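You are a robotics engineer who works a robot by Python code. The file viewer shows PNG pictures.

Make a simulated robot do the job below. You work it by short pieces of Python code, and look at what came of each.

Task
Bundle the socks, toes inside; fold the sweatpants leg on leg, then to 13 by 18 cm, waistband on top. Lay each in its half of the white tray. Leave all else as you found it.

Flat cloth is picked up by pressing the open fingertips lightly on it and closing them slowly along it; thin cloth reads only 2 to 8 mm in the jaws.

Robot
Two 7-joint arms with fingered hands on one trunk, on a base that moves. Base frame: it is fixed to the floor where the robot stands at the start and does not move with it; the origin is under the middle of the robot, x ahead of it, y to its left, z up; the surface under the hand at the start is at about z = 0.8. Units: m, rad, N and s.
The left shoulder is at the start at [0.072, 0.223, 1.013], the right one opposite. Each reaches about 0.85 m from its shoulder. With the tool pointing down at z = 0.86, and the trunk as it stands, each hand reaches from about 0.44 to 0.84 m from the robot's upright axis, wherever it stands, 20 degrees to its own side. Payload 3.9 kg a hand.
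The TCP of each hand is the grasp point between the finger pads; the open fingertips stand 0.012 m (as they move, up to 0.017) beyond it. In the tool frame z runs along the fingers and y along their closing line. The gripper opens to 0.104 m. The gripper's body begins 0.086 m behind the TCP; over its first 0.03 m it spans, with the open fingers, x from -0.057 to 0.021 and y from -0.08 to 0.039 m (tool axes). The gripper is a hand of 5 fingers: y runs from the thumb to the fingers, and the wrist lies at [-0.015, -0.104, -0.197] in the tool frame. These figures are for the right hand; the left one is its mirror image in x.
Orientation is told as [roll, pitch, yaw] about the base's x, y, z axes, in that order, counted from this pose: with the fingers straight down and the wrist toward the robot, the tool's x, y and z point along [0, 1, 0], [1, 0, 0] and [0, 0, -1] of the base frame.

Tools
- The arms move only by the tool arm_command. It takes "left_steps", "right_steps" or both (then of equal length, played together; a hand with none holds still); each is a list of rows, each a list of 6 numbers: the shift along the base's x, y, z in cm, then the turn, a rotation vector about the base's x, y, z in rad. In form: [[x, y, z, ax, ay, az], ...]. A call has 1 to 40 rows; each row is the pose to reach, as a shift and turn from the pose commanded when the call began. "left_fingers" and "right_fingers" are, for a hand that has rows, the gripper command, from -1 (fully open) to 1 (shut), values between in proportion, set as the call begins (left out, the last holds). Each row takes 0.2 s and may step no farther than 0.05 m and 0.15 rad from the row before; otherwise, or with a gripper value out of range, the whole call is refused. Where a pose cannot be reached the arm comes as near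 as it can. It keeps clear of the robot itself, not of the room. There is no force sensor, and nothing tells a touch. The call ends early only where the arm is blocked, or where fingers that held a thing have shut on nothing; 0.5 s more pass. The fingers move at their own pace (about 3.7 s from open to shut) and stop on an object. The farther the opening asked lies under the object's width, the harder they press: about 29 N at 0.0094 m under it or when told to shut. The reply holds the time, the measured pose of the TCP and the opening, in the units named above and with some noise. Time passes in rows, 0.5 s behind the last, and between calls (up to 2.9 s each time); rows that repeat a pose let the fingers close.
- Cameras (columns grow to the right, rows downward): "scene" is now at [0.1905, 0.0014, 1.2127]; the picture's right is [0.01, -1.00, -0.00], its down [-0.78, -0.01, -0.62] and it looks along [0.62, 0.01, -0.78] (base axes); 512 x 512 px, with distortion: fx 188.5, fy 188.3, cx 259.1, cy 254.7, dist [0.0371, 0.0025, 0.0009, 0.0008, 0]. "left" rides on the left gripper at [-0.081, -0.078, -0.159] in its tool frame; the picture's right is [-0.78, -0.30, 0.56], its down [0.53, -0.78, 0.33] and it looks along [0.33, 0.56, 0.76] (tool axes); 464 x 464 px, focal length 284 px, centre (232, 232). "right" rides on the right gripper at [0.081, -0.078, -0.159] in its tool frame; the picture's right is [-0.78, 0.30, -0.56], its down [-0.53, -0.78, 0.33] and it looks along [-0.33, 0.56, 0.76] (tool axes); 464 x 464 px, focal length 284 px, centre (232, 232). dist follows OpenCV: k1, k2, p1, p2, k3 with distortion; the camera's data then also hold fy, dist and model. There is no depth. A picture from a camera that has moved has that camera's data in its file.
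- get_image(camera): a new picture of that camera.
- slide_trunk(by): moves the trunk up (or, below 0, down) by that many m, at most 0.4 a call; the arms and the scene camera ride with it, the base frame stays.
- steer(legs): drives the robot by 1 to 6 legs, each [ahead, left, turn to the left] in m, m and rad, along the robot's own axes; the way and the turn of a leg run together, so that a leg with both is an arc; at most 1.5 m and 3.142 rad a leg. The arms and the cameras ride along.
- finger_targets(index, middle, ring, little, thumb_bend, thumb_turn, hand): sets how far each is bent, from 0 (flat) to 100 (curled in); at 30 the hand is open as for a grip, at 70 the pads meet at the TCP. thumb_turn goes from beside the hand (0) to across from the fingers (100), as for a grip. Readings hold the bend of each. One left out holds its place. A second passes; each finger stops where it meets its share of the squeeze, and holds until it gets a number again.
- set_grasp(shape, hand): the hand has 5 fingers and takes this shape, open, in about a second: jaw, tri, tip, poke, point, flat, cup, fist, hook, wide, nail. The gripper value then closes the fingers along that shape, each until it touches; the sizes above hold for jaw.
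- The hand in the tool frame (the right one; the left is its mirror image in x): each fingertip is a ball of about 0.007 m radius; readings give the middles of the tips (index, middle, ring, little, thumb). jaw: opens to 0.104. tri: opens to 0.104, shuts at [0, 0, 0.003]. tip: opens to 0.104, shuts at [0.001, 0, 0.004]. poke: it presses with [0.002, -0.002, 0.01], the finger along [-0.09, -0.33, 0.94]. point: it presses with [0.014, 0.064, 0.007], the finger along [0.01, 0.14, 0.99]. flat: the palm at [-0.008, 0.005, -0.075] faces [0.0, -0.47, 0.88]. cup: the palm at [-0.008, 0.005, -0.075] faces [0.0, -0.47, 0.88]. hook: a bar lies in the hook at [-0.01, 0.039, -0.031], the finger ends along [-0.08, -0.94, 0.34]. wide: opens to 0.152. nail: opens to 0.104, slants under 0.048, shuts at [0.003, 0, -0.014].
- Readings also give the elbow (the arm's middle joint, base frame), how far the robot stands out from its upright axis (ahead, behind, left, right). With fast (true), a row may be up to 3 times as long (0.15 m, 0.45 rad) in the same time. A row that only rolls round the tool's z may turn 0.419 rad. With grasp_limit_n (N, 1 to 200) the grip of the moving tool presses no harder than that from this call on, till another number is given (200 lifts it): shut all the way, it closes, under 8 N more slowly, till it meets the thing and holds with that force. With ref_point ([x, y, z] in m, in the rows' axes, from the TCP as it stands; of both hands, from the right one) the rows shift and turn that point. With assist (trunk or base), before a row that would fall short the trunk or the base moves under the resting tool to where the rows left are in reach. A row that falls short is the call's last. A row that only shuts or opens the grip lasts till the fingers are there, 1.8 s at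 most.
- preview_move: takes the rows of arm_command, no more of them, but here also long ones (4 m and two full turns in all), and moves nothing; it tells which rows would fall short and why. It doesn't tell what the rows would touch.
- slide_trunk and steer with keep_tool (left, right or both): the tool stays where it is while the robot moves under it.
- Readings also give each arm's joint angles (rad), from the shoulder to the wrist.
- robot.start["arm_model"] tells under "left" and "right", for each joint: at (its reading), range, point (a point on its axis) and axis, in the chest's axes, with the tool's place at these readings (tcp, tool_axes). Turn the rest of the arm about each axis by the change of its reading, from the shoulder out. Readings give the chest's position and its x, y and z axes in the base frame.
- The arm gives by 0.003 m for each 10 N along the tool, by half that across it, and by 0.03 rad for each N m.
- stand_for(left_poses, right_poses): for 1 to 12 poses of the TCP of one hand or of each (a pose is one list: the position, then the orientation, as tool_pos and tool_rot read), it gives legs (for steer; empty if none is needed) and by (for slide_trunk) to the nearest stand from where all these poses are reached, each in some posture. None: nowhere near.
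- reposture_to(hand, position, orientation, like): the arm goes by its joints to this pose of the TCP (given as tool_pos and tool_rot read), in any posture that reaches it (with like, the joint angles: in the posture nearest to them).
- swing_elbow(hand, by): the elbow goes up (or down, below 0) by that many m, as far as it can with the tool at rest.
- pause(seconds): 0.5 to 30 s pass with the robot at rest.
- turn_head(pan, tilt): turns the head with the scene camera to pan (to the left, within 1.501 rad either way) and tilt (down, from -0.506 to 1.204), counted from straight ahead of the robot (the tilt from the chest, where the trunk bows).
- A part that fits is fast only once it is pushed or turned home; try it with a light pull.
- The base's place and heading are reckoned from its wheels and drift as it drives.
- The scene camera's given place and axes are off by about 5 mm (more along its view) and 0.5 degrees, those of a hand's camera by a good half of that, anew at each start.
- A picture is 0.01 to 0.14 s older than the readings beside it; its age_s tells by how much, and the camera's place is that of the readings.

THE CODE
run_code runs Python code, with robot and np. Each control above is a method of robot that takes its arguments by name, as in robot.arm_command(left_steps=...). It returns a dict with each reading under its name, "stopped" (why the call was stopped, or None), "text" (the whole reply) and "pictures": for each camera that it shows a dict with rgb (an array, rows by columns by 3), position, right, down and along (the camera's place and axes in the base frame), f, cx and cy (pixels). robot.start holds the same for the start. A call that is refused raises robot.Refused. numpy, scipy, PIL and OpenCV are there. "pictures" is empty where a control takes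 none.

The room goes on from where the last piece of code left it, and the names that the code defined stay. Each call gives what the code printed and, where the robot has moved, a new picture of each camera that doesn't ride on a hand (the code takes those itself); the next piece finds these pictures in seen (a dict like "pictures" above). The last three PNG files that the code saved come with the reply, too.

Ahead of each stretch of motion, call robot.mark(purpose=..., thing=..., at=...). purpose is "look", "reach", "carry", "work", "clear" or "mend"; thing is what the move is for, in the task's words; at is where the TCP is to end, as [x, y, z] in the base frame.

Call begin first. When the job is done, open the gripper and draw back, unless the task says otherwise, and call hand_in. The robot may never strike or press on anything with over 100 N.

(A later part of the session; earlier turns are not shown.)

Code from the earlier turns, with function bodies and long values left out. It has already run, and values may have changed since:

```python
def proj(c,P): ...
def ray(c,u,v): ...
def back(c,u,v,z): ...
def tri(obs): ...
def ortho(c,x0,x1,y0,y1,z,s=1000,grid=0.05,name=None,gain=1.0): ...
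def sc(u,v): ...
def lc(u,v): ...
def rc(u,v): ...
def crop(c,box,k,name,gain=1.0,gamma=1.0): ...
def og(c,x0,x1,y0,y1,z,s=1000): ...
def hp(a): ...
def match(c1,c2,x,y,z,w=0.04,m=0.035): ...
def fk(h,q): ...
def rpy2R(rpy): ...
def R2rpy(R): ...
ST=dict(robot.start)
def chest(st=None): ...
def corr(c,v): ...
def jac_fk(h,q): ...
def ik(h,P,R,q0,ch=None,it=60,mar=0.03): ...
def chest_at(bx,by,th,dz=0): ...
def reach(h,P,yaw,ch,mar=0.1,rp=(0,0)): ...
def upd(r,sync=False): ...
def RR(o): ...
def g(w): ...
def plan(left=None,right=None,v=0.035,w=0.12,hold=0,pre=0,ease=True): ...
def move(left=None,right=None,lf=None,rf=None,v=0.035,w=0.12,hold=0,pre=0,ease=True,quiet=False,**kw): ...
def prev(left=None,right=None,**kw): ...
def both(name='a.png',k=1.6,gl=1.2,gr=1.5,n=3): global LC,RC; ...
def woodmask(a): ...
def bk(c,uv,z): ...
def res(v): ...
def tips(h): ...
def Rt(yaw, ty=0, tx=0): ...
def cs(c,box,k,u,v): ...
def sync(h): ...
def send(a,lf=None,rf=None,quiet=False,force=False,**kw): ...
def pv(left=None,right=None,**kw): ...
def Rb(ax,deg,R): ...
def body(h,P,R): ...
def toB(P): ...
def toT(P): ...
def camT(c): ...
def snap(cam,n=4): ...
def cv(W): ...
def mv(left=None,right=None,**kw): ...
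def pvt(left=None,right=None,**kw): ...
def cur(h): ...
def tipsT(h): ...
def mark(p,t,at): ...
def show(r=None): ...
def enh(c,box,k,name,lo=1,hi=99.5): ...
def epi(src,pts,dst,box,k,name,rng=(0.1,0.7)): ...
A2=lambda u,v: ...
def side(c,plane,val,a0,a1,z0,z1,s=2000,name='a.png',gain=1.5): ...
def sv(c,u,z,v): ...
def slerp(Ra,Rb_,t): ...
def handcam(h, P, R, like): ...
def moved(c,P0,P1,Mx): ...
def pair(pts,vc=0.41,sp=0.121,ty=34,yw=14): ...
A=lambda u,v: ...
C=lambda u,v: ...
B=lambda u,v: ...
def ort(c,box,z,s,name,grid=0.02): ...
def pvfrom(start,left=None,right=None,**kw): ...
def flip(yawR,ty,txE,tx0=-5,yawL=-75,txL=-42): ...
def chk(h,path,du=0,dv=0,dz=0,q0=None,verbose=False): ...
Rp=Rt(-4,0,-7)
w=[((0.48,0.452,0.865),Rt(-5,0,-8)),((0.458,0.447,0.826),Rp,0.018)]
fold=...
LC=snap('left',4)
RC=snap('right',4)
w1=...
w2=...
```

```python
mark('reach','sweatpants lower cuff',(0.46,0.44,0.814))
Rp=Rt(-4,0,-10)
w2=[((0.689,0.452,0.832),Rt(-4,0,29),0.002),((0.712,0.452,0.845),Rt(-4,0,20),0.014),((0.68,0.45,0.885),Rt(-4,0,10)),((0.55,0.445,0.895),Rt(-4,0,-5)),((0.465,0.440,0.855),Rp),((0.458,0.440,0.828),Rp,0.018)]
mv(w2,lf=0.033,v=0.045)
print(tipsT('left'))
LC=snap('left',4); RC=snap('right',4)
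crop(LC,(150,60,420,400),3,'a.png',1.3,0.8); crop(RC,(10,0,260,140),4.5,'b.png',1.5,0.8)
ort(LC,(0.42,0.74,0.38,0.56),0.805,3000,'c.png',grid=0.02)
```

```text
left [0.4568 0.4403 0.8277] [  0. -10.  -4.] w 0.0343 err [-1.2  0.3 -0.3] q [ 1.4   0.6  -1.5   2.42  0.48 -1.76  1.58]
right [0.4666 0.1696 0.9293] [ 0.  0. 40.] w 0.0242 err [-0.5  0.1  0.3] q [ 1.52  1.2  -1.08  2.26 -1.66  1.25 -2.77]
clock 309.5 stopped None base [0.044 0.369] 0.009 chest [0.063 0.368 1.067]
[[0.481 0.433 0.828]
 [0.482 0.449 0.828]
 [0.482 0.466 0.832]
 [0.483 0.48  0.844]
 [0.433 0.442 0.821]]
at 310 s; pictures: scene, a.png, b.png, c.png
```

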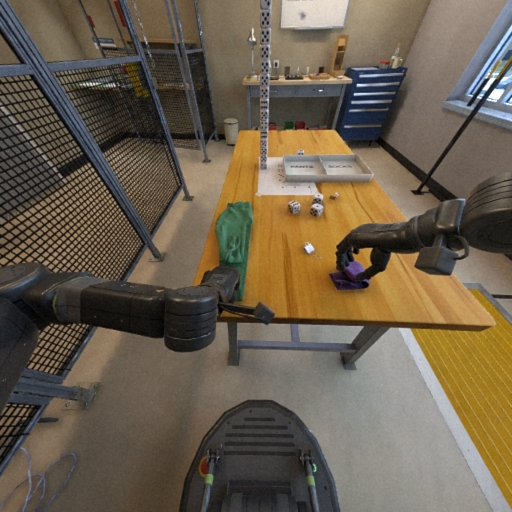

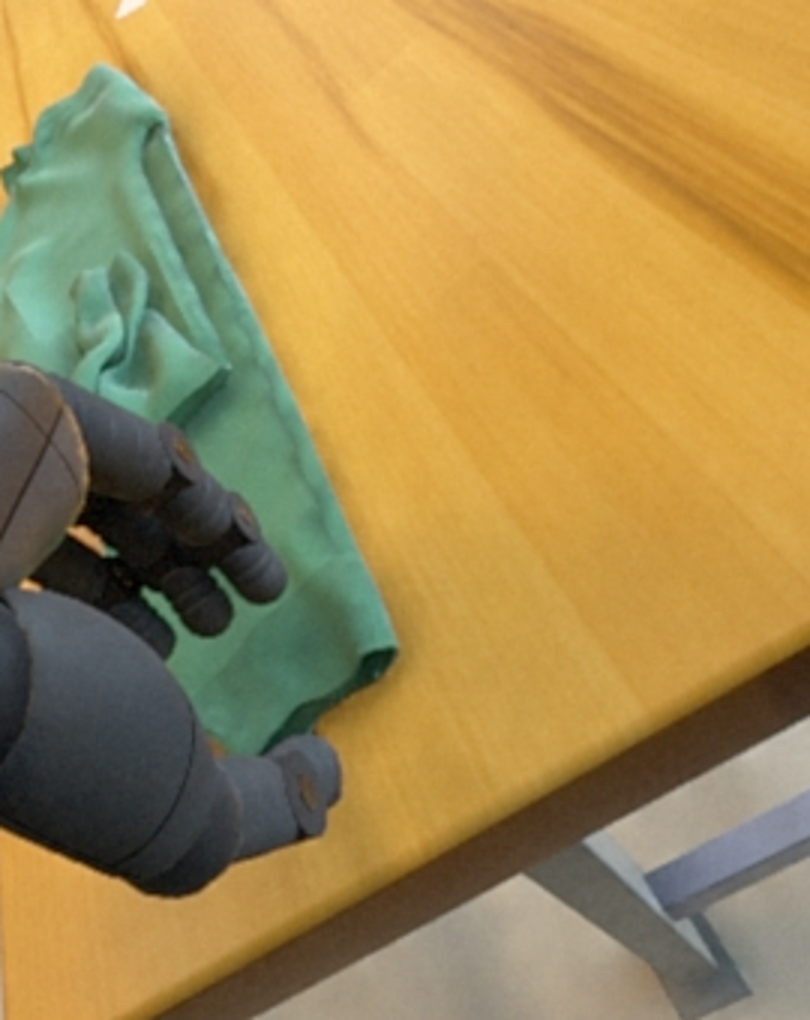

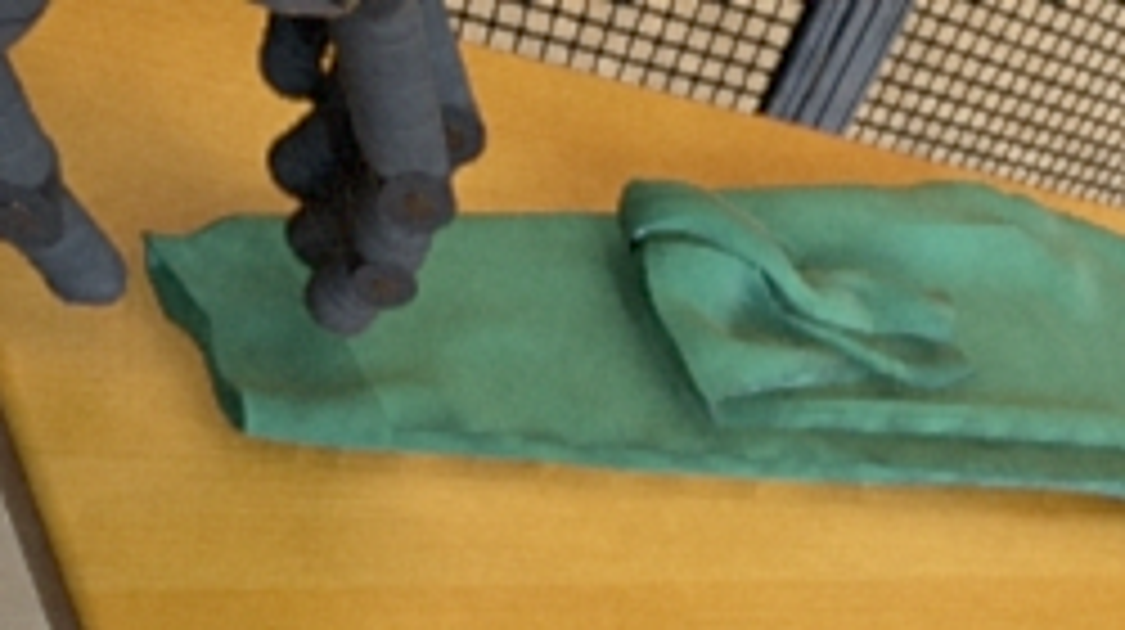

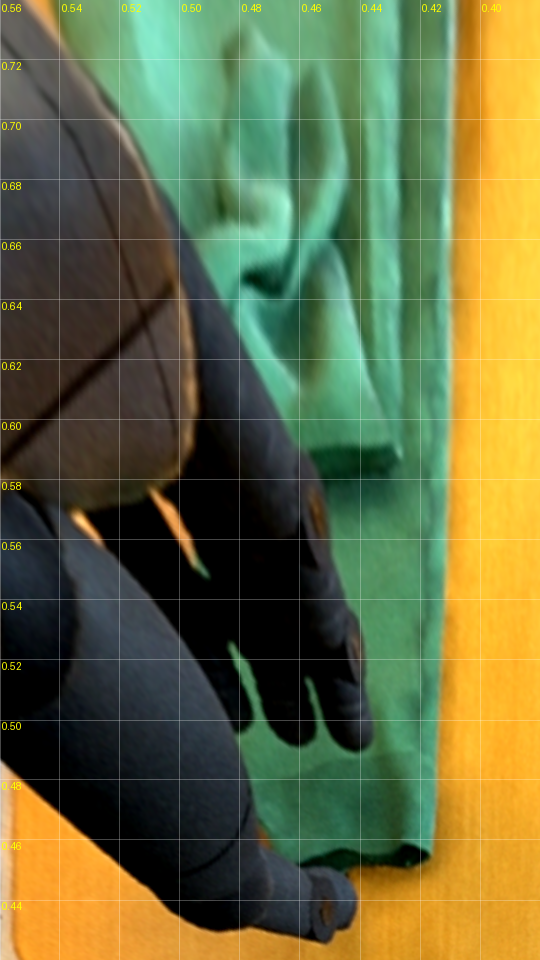

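```python
Rp=Rt(-4,0,-6)
mv([((0.461,0.443,0.8125),Rp)],v=0.008,quiet=True)
mv([((0.473,0.443,0.8105),Rp,0.0019),((0.473,0.443,0.8105),Rp)],lf=0.0,ease=False)
print(tipsT('left'))
mark('work','sweatpants lower leg, fold up',(0.68,0.455,0.84))
mv([((0.478,0.444,0.83),Rt(-4,0,-4)),((0.493,0.445,0.853),Rt(-4,0,1))],v=0.014)
LC=snap('left',4); RC=snap('right',4)
crop(LC,(170,170,400,400),4.2,'a.png',1.3,0.8); crop(RC,(10,0,170,140),6,'b.png',1.5,0.8)
```

```text
left [0.4713 0.442  0.8144] [-0. -6. -4.] w 0.0 err [-1.7 -1.   3.9] q [ 1.4   0.62 -1.49  2.34  0.55 -1.67  1.53]
right [0.4657 0.1694 0.9297] [ 0.  0. 40.] w 0.0242 err [-1.5 -0.2  0.7] q [ 1.52  1.2  -1.08  2.26 -1.66  1.25 -2.77]
clock 312.8 stopped None base [0.044 0.369] 0.009 chest [0.062 0.368 1.066]
[[0.471 0.436 0.812]
 [0.475 0.453 0.81 ]
 [0.474 0.47  0.815]
 [0.475 0.484 0.828]
 [0.461 0.443 0.809]]
left [0.4923 0.4449 0.8531] [ 0.  1. -4.] w 0.0 err [-0.7 -0.1  0.1] q [ 1.49  0.61 -1.35  2.22  0.84 -1.68  1.41]
right [0.4665 0.1695 0.9294] [ 0.  0. 40.] w 0.0242 err [-0.7 -0.1  0.4] q [ 1.52  1.2  -1.08  2.26 -1.66  1.25 -2.77]
clock 314.9 stopped None base [0.044 0.369] 0.009 chest [0.063 0.368 1.066]
at 315 s; pictures: scene, a.png, b.png
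```

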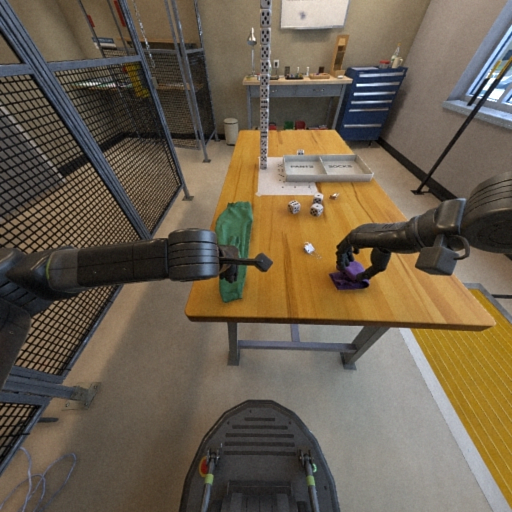

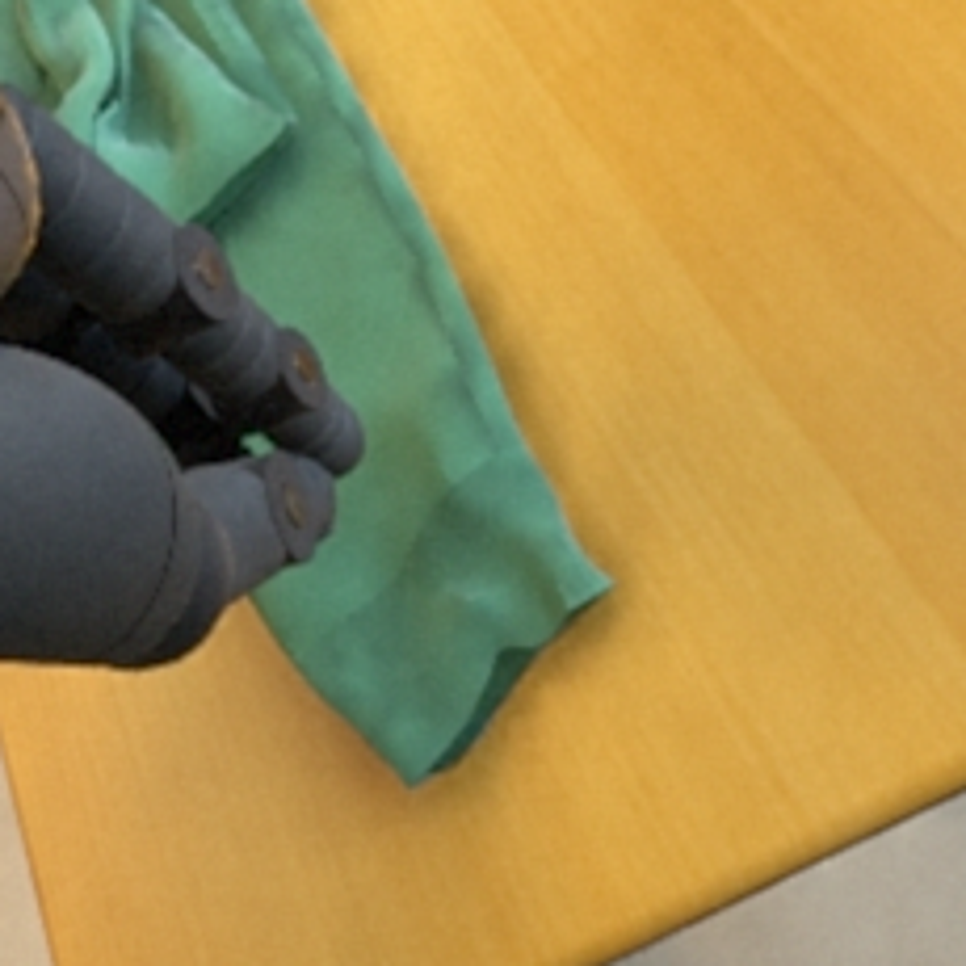

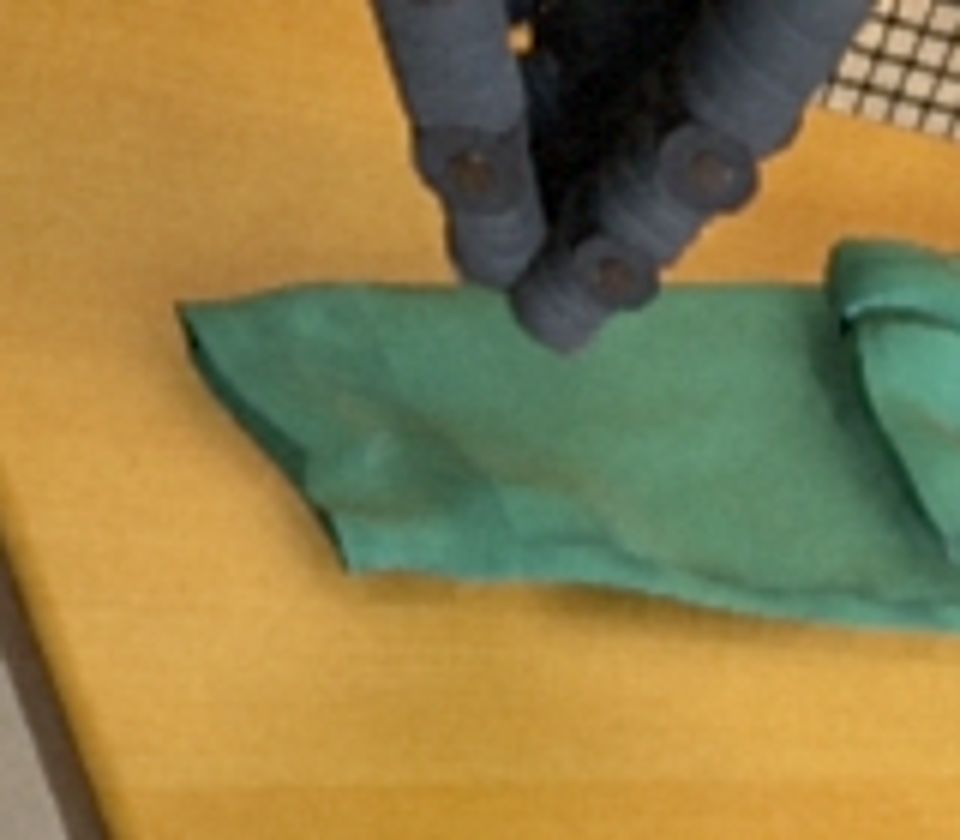

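```python
Rp=Rt(-4,0,-2)
mark('mend','sweatpants lower cuff',(0.467,0.445,0.813))
mv([((0.470,0.445,0.835),Rp,0.006),((0.467,0.445,0.8135),Rp,0.006)],lf=0.042)
print(tipsT('left'))
LC=snap('left',3); crop(LC,(170,170,400,400),4.2,'a.png',1.3,0.8)
RC=snap('right',3); crop(RC,(10,0,170,140),6,'b.png',1.5,0.8)
```

```text
left [0.4659 0.4453 0.8131] [-0. -2. -4.] w 0.0422 err [-1.1  0.3 -0.4] q [ 1.4   0.63 -1.46  2.32  0.65 -1.67  1.51]
right [0.4666 0.1695 0.9293] [ 0.  0. 40.] w 0.0242 err [-0.6 -0.1  0.3] q [ 1.52  1.2  -1.08  2.26 -1.66  1.24 -2.77]
clock 317.6 stopped None base [0.044 0.369] 0.009 chest [0.063 0.368 1.067]
[[0.493 0.437 0.81 ]
 [0.495 0.454 0.81 ]
 [0.496 0.47  0.815]
 [0.499 0.487 0.826]
 [0.437 0.448 0.809]]
at 318 s; pictures: scene, a.png, b.png
```

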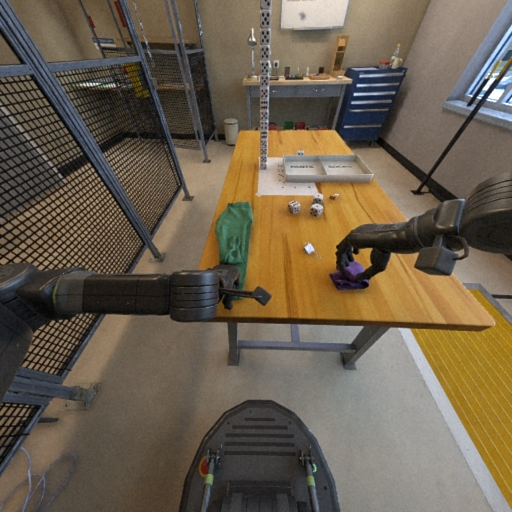

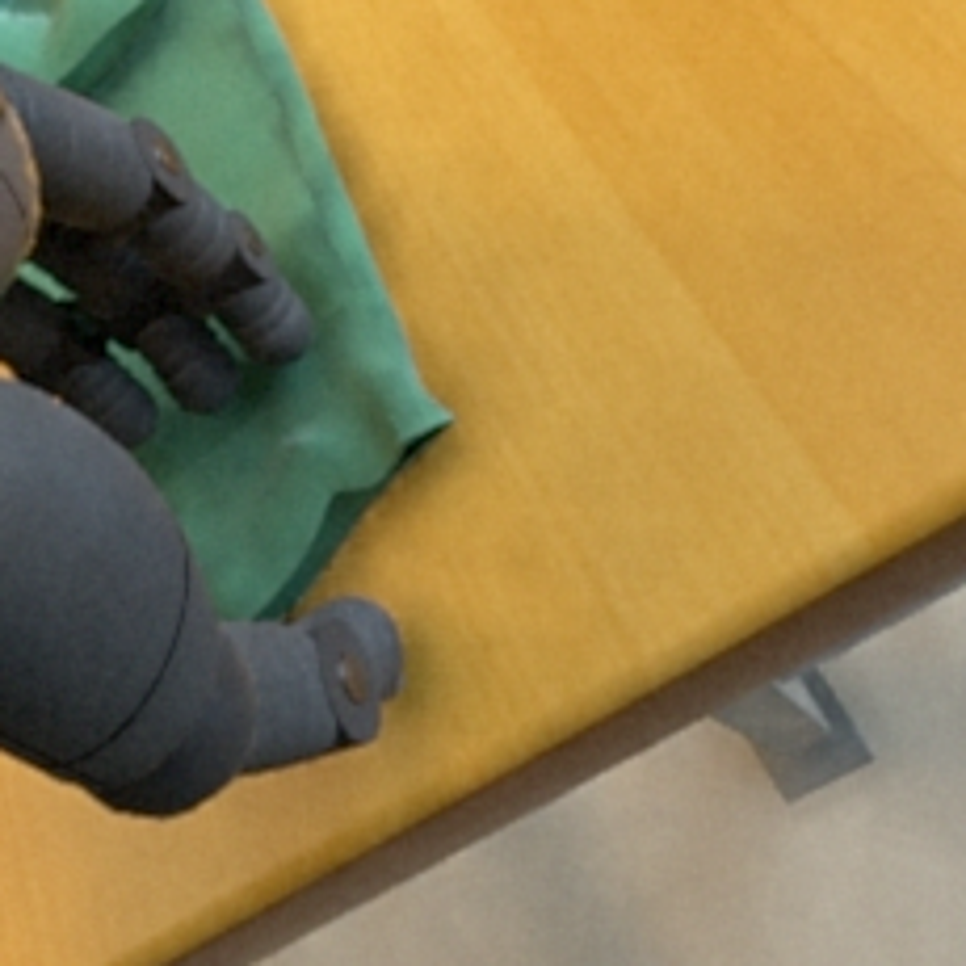

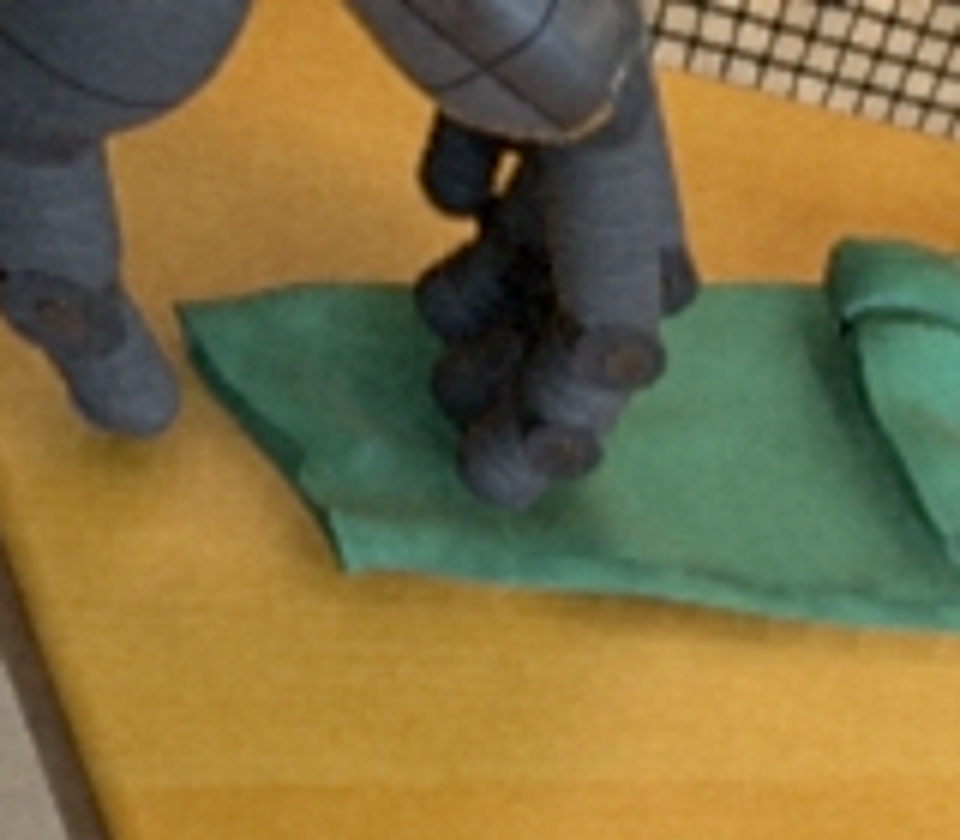

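```python
mv([((0.468,0.445,0.8118),Rp,0.002),((0.478,0.445,0.8122),Rp,0.0014)],lf=0.0,ease=False)
print(tipsT('left'))
LC=snap('left',3); crop(LC,(170,170,400,400),4.2,'a.png',1.3,0.8)
RC=snap('right',3); crop(RC,(10,0,170,140),6,'b.png',1.5,0.8)
```

```text
left [0.4776 0.4443 0.8133] [-0. -2. -4.] w 0.0 err [-0.4 -0.7  1.1] q [ 1.41  0.63 -1.45  2.28  0.65 -1.64  1.48]
right [0.4666 0.1694 0.9293] [ 0.  0. 40.] w 0.0242 err [-0.6 -0.2  0.3] q [ 1.52  1.2  -1.08  2.26 -1.66  1.24 -2.77]
clock 319.9 stopped None base [0.044 0.369] 0.009 chest [0.063 0.368 1.067]
[[0.479 0.436 0.809]
 [0.48  0.454 0.809]
 [0.48  0.472 0.813]
 [0.482 0.487 0.825]
 [0.467 0.444 0.809]]
at 320 s; pictures: scene, a.png, b.png
```

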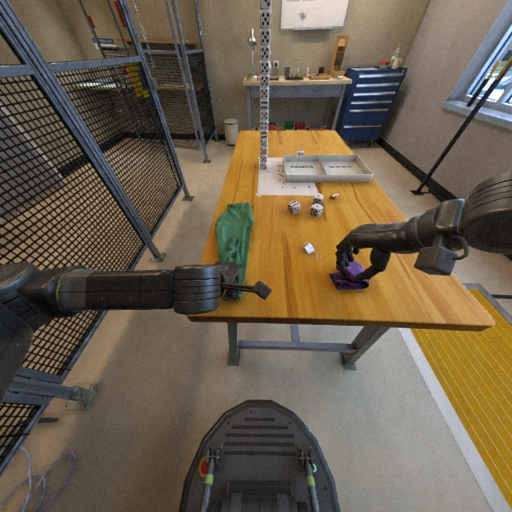

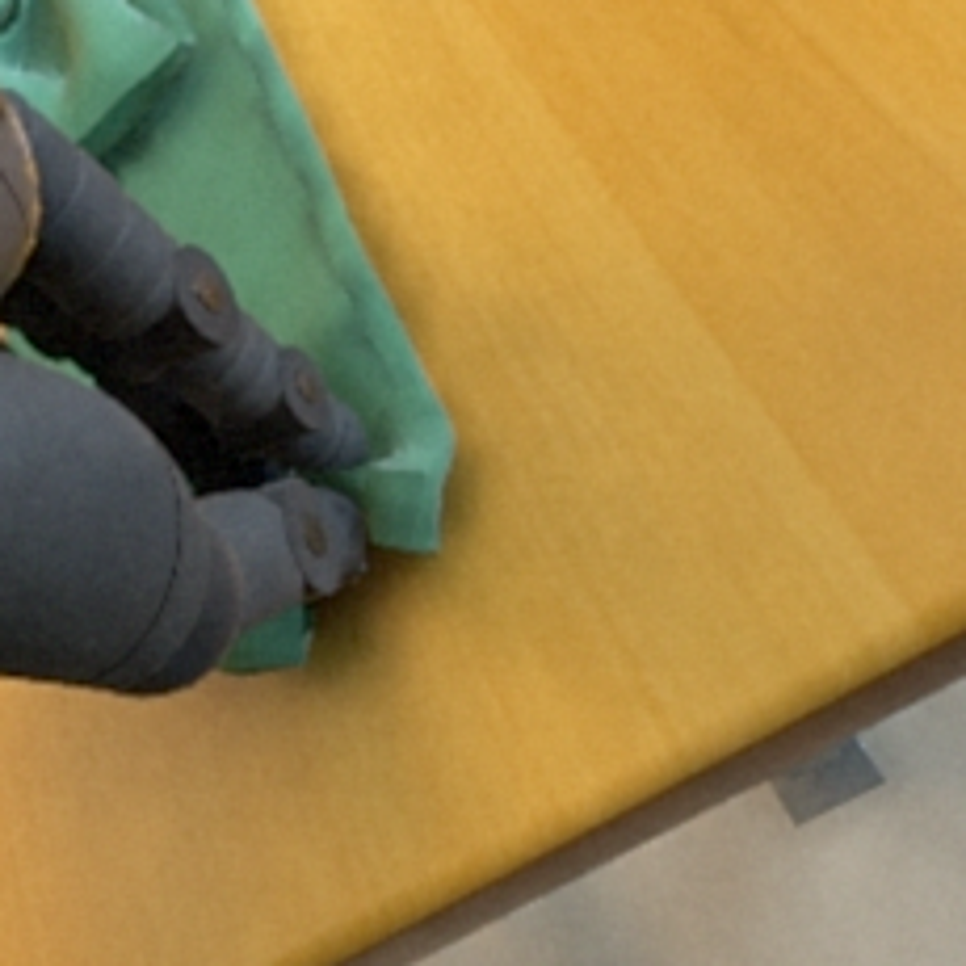

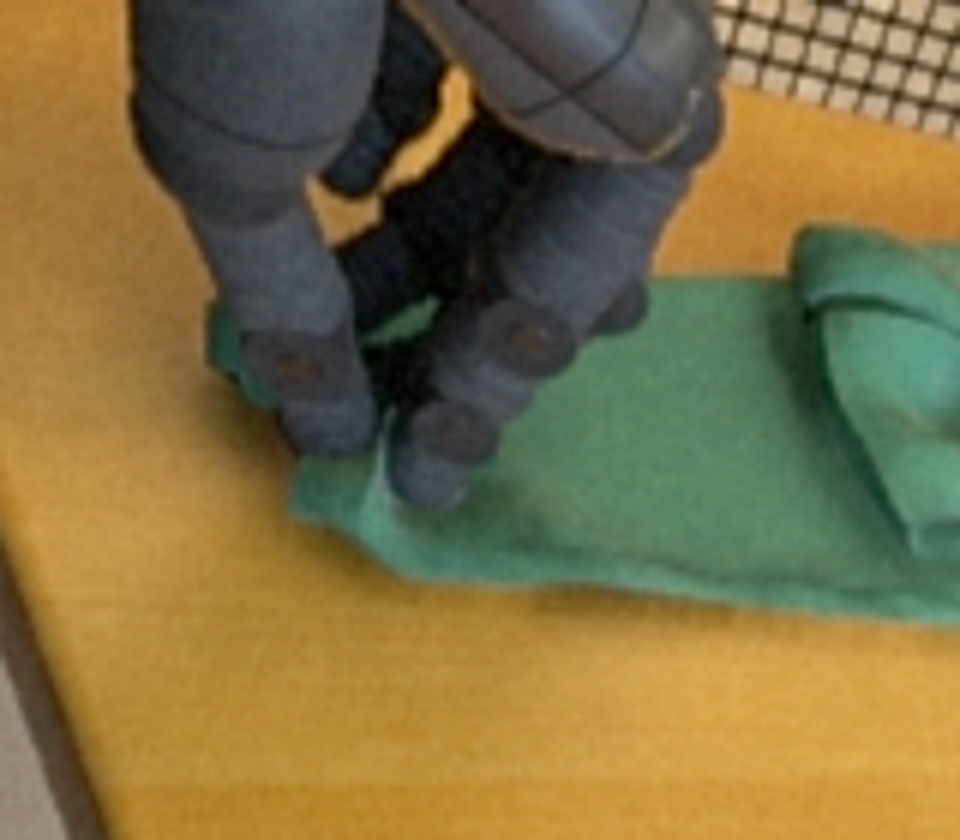

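```python
mark('work','sweatpants lower leg, fold up',(0.64,0.455,0.84))
w1=[((0.486,0.446,0.84),Rt(-4,0,2),0.016),((0.52,0.449,0.875),Rt(-4,0,10)),((0.57,0.452,0.885),Rt(-4,0,20)),((0.612,0.455,0.866),Rt(-4,0,30)),((0.635,0.456,0.845),Rt(-4,0,38))]
mv(w1,v=0.025)
both('a.png'); SC=snap('scene',4); crop(RC,(10,0,260,140),4.5,'b.png',1.5,0.8)
ort(LC,(0.52,0.96,0.38,0.58),0.81,2200,'c.png',grid=0.02)
```

```text
left [0.6343 0.4561 0.8448] [ 0. 38. -4.] w 0.0 err [-0.7  0.1 -0.2] q [ 1.61  0.19 -1.29  0.89  1.33 -1.72  0.58]
right [0.4664 0.1694 0.9295] [ 0.  0. 40.] w 0.0242 err [-0.8 -0.2  0.5] q [ 1.52  1.2  -1.08  2.27 -1.67  1.24 -2.77]
clock 322.7 stopped None base [0.044 0.369] 0.009 chest [0.064 0.367 1.067]
at 323 s; pictures: scene, a.png, b.png, c.png
```

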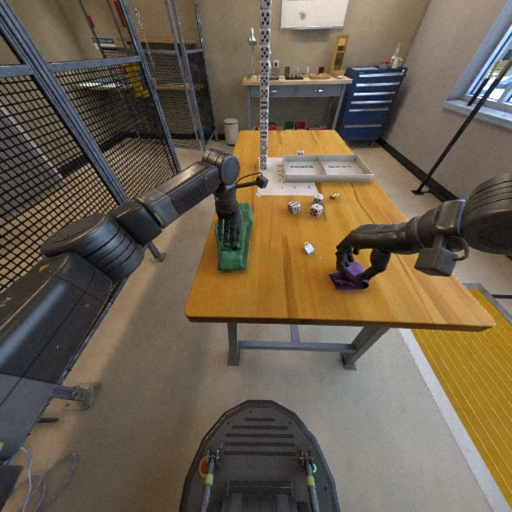

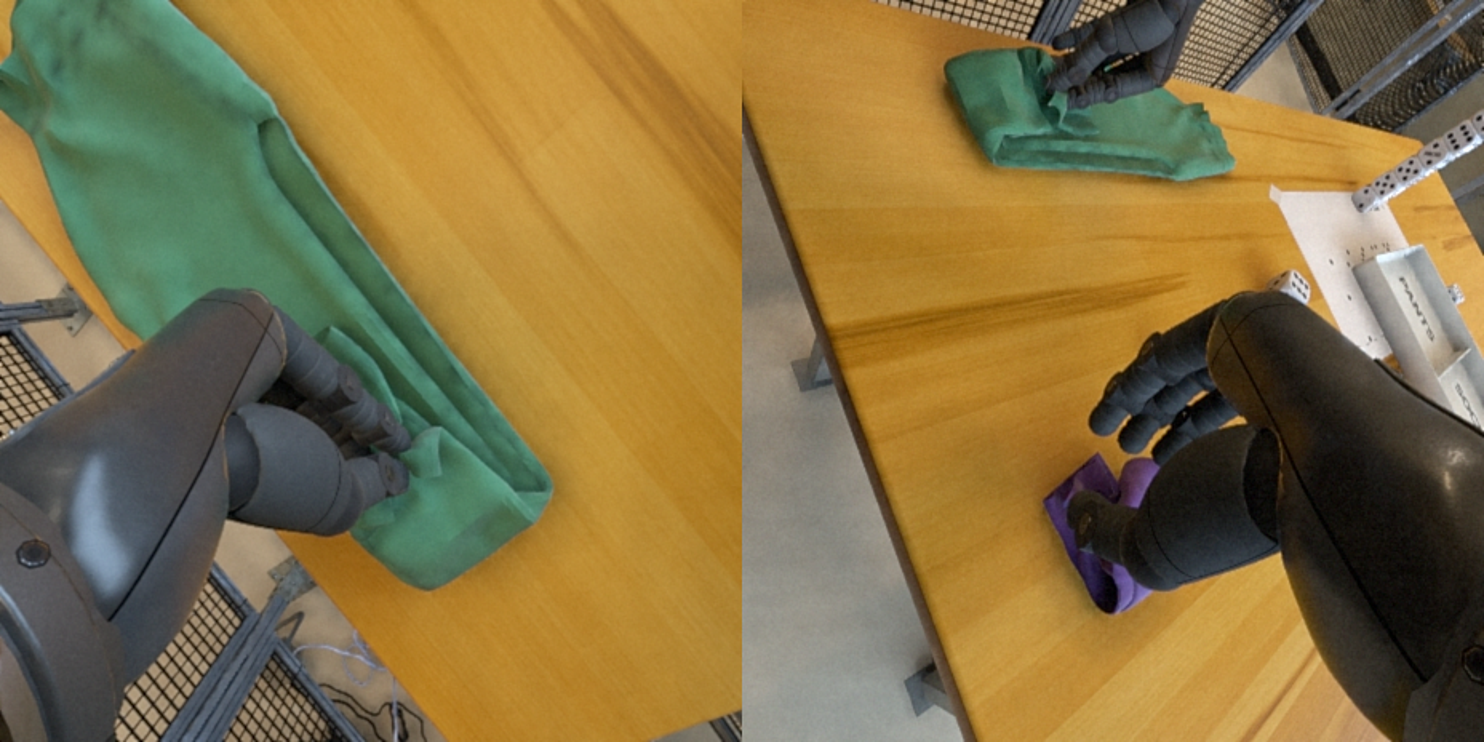

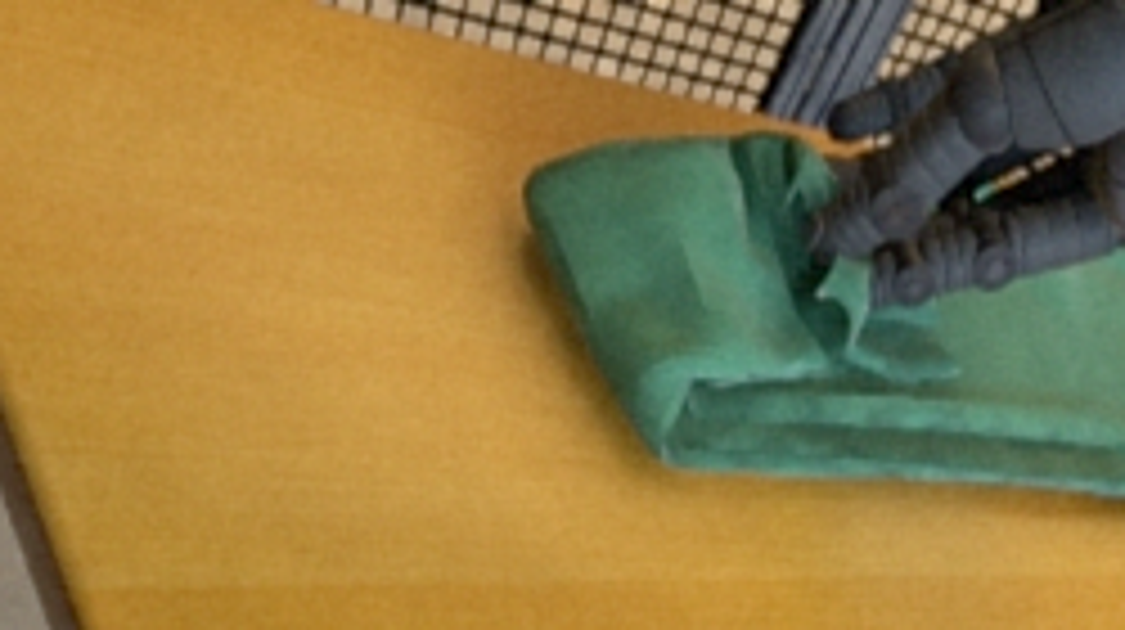

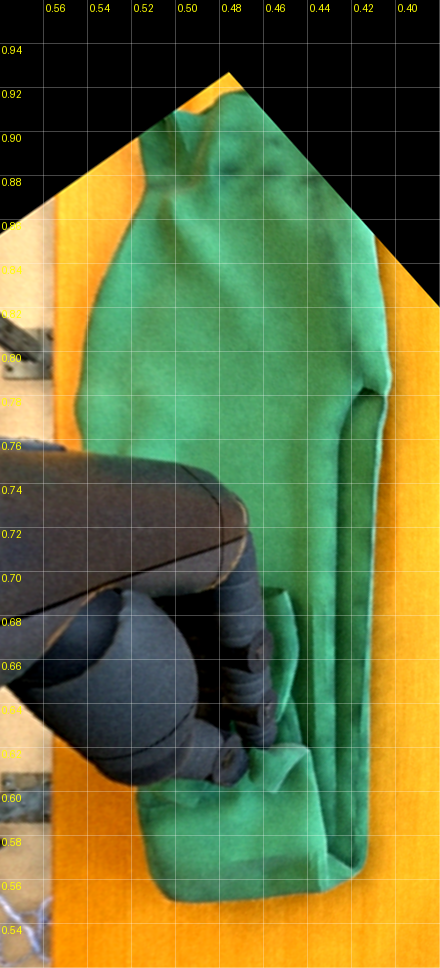

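```python
mv([((0.638,0.447,0.842),Rt(-4,0,36))],v=0.006,ease=False,quiet=True)
mark('clear','sweatpants',(0.72,0.45,0.88))
w2=[((0.645,0.447,0.843),Rt(-4,0,28),0.003),((0.675,0.447,0.839),Rt(-4,0,14),0.012),((0.705,0.447,0.842),Rt(-4,0,6),0.014),((0.735,0.447,0.89),Rt(-4,0,4))]
mv(w2,lf=0.022,v=0.03)
both('a.png'); SC=snap('scene',4); crop(RC,(80,0,330,140),4.5,'b.png',1.5,0.8)
ort(SC,(0.50,1.0,0.35,0.6),0.81,2000,'c.png',grid=0.05)
```

```text
left [0.7345 0.4461 0.8891] [-0.  4. -4.] w 0.0235 err [-0.5 -0.9 -0.9] q [ 1.66  0.28 -1.32  1.09  1.03 -1.31  0.73]
right [0.4665 0.1692 0.9292] [ 0.  0. 40.] w 0.0242 err [-0.6 -0.4  0.2] q [ 1.52  1.2  -1.08  2.26 -1.67  1.24 -2.77]
clock 325.9 stopped None base [0.044 0.369] 0.009 chest [0.063 0.367 1.068]
at 326 s; pictures: scene, a.png, b.png, c.png
```

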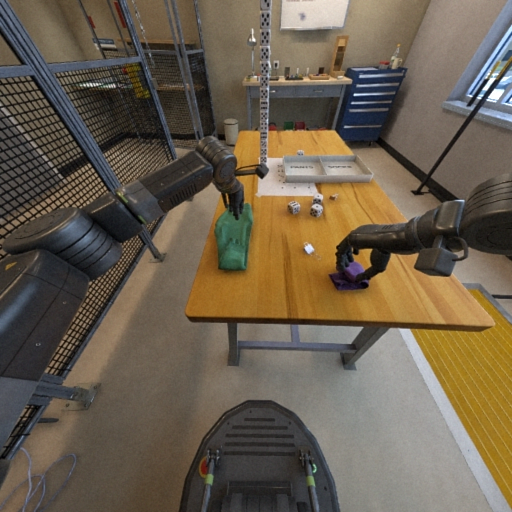

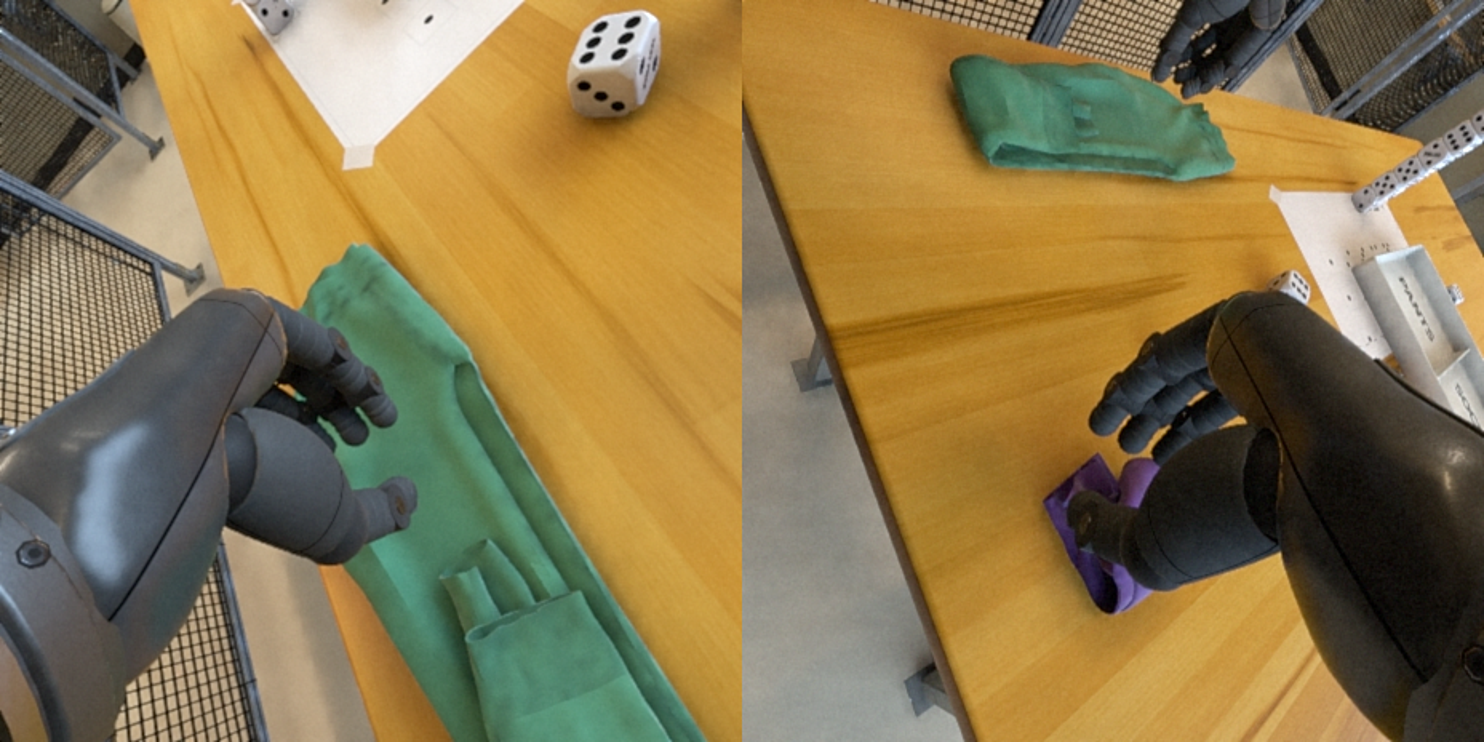

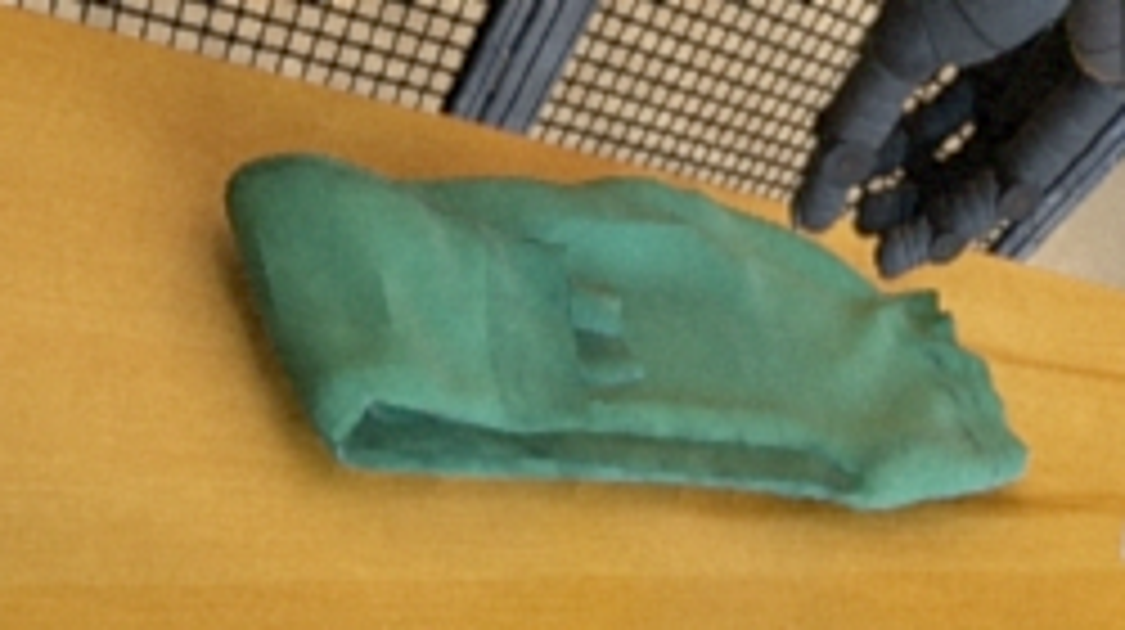

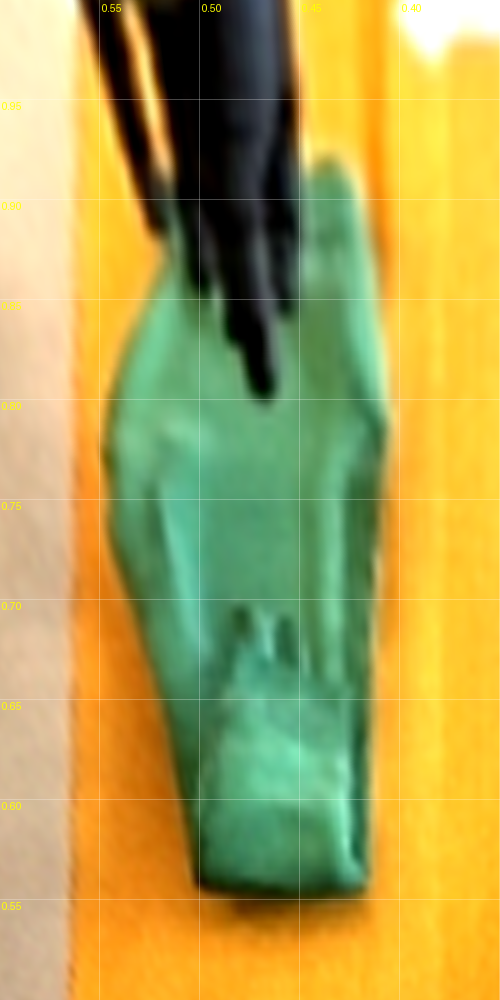

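```python
for yaw in (0,-8):
    path=[((0.905,0.445,0.86),Rt(yaw,0,3)),((0.905,0.445,0.813),Rt(yaw,0,3)),((0.85,0.445,0.89),Rt(yaw,0,-5)),((0.73,0.445,0.95),Rt(yaw,0,-16)),((0.63,0.445,0.90),Rt(yaw,0,-27)),((0.585,0.445,0.855),Rt(yaw,0,-35)),((0.55,0.445,0.855),Rt(yaw,0,-15)),((0.565,0.45,0.815),Rt(yaw,0,-15))]
    for du in (0.085,0.095,0.105,0.115):
        print(yaw,du,chk('left',path,du,q0=ST['left_joint angles']))
ort(LC,(0.62,0.96,0.38,0.58),0.81,2600,'a.png',grid=0.02)
```

```text
0 0.085 11/w(0.66,0.09) 14/w(0.66,0.09) 59/w(0.57,0.09) 179/w(0.42,0.09) 291/w(0.30,0.09) 350/w(0.25,0.09) 320/w(0.26,0.09) 309/w(0.28,0.10)
0 0.095 0/w(0.65,0.09) 1/w(0.65,0.09) 67/w(0.56,0.09) 186/w(0.41,0.09) 299/w(0.29,0.09) 359/w(0.24,0.09) 328/w(0.25,0.09) 317/w(0.27,0.10)
0 0.105 0/w(0.64,0.09) 0/w(0.64,0.09) 0/w(0.55,0.09) 0/w(0.40,0.09) 0/w(0.28,0.09) 0/w(0.23,0.09) 4/w(0.24,0.09) 0/w(0.26,0.10)
0 0.115 0/w(0.63,0.09) 0/w(0.63,0.09) 0/w(0.54,0.09) 0/w(0.39,0.09) 0/w(0.27,0.09) 2/w(0.22,0.09) 11/w(0.23,0.09) 0/w(0.25,0.10)
-8 0.085 12/w(0.66,0.10) 15/w(0.67,0.10) 59/w(0.58,0.11) 182/w(0.42,0.11) 296/w(0.31,0.12) 356/w(0.26,0.12) 323/w(0.26,0.11) 313/w(0.28,0.12)
-8 0.095 0/w(0.65,0.10) 1/w(0.66,0.10) 0/w(0.57,0.11) 0/w(0.41,0.11) 0/w(0.30,0.12) 0/w(0.25,0.12) 3/w(0.25,0.11) 0/w(0.27,0.12)
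-8 0.105 0/w(0.64,0.10) 0/w(0.65,0.10) 0/w(0.56,0.11) 0/w(0.40,0.11) 0/w(0.29,0.12) 5/w(0.24,0.12) 11/w(0.24,0.11) 0/w(0.26,0.12)
-8 0.115 0/w(0.63,0.10) 0/w(0.64,0.10) 0/w(0.55,0.11) 0/w(0.39,0.11) 0/w(0.28,0.12) 12/w(0.23,0.12) 19/w(0.23,0.11) 0/w(0.25,0.12)
at 326 s; pictures: a.png
```

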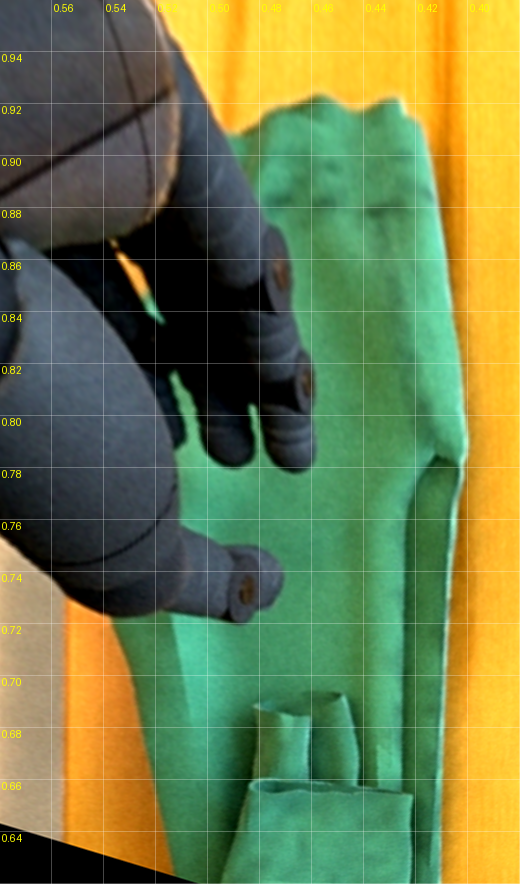

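```python
mark('reach','sweatpants waistband',(0.905,0.445,0.814))
r=robot.steer(legs=[[0.125,0,0]]); upd(r,True); show()
LC=snap('left',4); RC=snap('right',4)
ort(LC,(0.74,0.98,0.38,0.58),0.81,3500,'a.png',grid=0.02)
crop(LC,(150,120,420,390),3.5,'b.png',1.3,0.8)
```

```text
left [0.8598 0.4454 0.8893] [ 0.  4. -4.] w 0.0235 err [0. 0. 0.] q [ 1.66  0.28 -1.32  1.1   1.03 -1.31  0.73]
right [0.5914 0.1691 0.9295] [ 0.  0. 40.] w 0.0242 err [0. 0. 0.] q [ 1.52  1.21 -1.08  2.26 -1.67  1.24 -2.77]
clock 327.9 stopped None base [0.17  0.372] 0.006 chest [0.189 0.368 1.068]
at 328 s; pictures: scene, a.png, b.png
```

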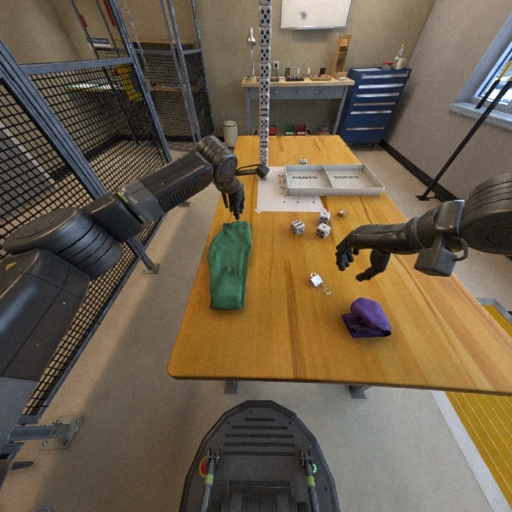

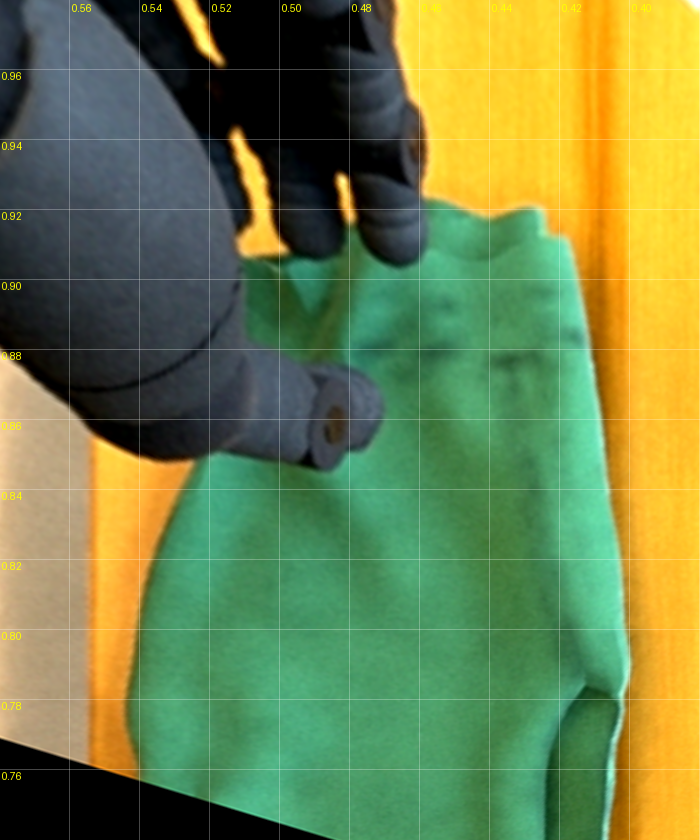

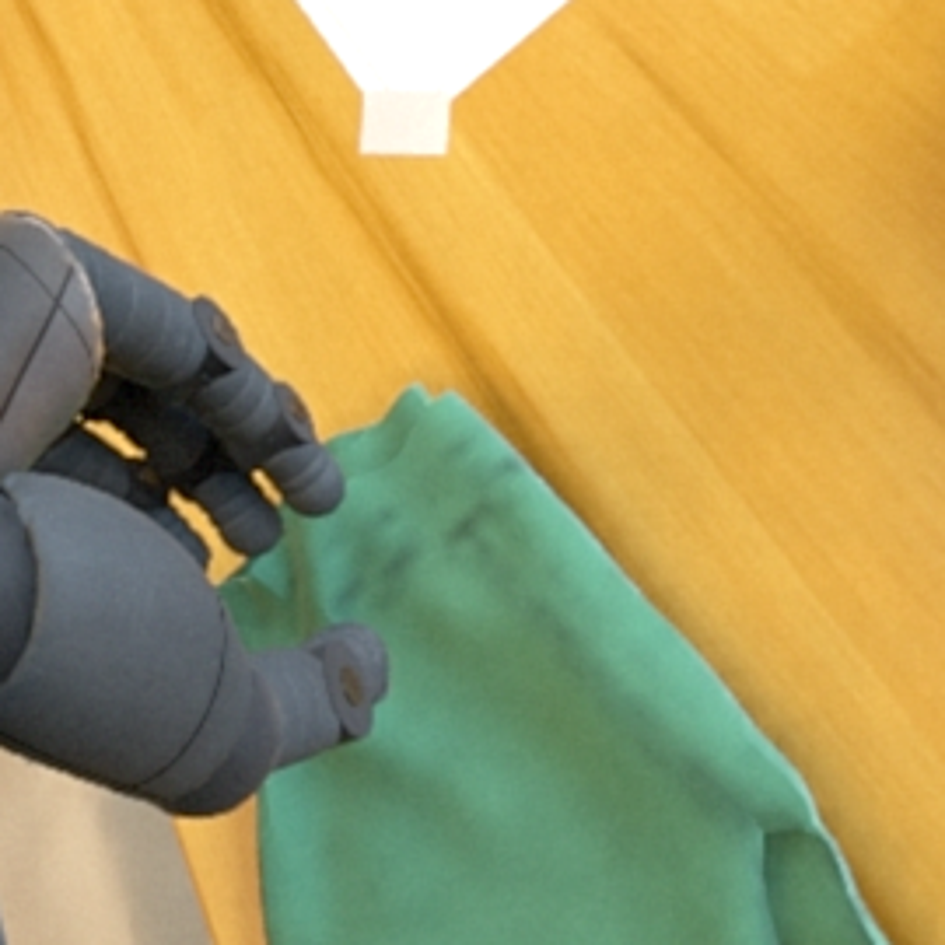

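```python
Rp=Rt(-2,0,2.5)
w=[((0.900,0.450,0.85),Rp,0.018),((0.907,0.450,0.8128),Rp,0.011)]
pvt(w)
mv(w,lf=0.043)
print(tipsT('left'))
LC=snap('left',3); crop(LC,(170,170,400,400),4.2,'a.png',1.3,0.8)
RC=snap('right',3); crop(RC,(170,30,290,140),8,'b.png',1.5,0.8)
```

```text
8 rows: every row is in reach
left [0.9076 0.4499 0.8131] [-0.  3. -2.] w 0.0432 err [ 0.6 -0.1  0.3] q [ 1.56  0.14 -1.33  0.76  0.96 -1.09  0.63]
right [0.5916 0.1691 0.9294] [ 0.  0. 40.] w 0.0242 err [ 0.2 -0.  -0.1] q [ 1.52  1.2  -1.08  2.26 -1.67  1.24 -2.77]
clock 329.8 stopped None base [0.17  0.372] 0.006 chest [0.189 0.368 1.068]
[[0.936 0.443 0.808]
 [0.936 0.46  0.808]
 [0.937 0.477 0.811]
 [0.941 0.491 0.823]
 [0.878 0.451 0.811]]
at 330 s; pictures: scene, a.png, b.png
```

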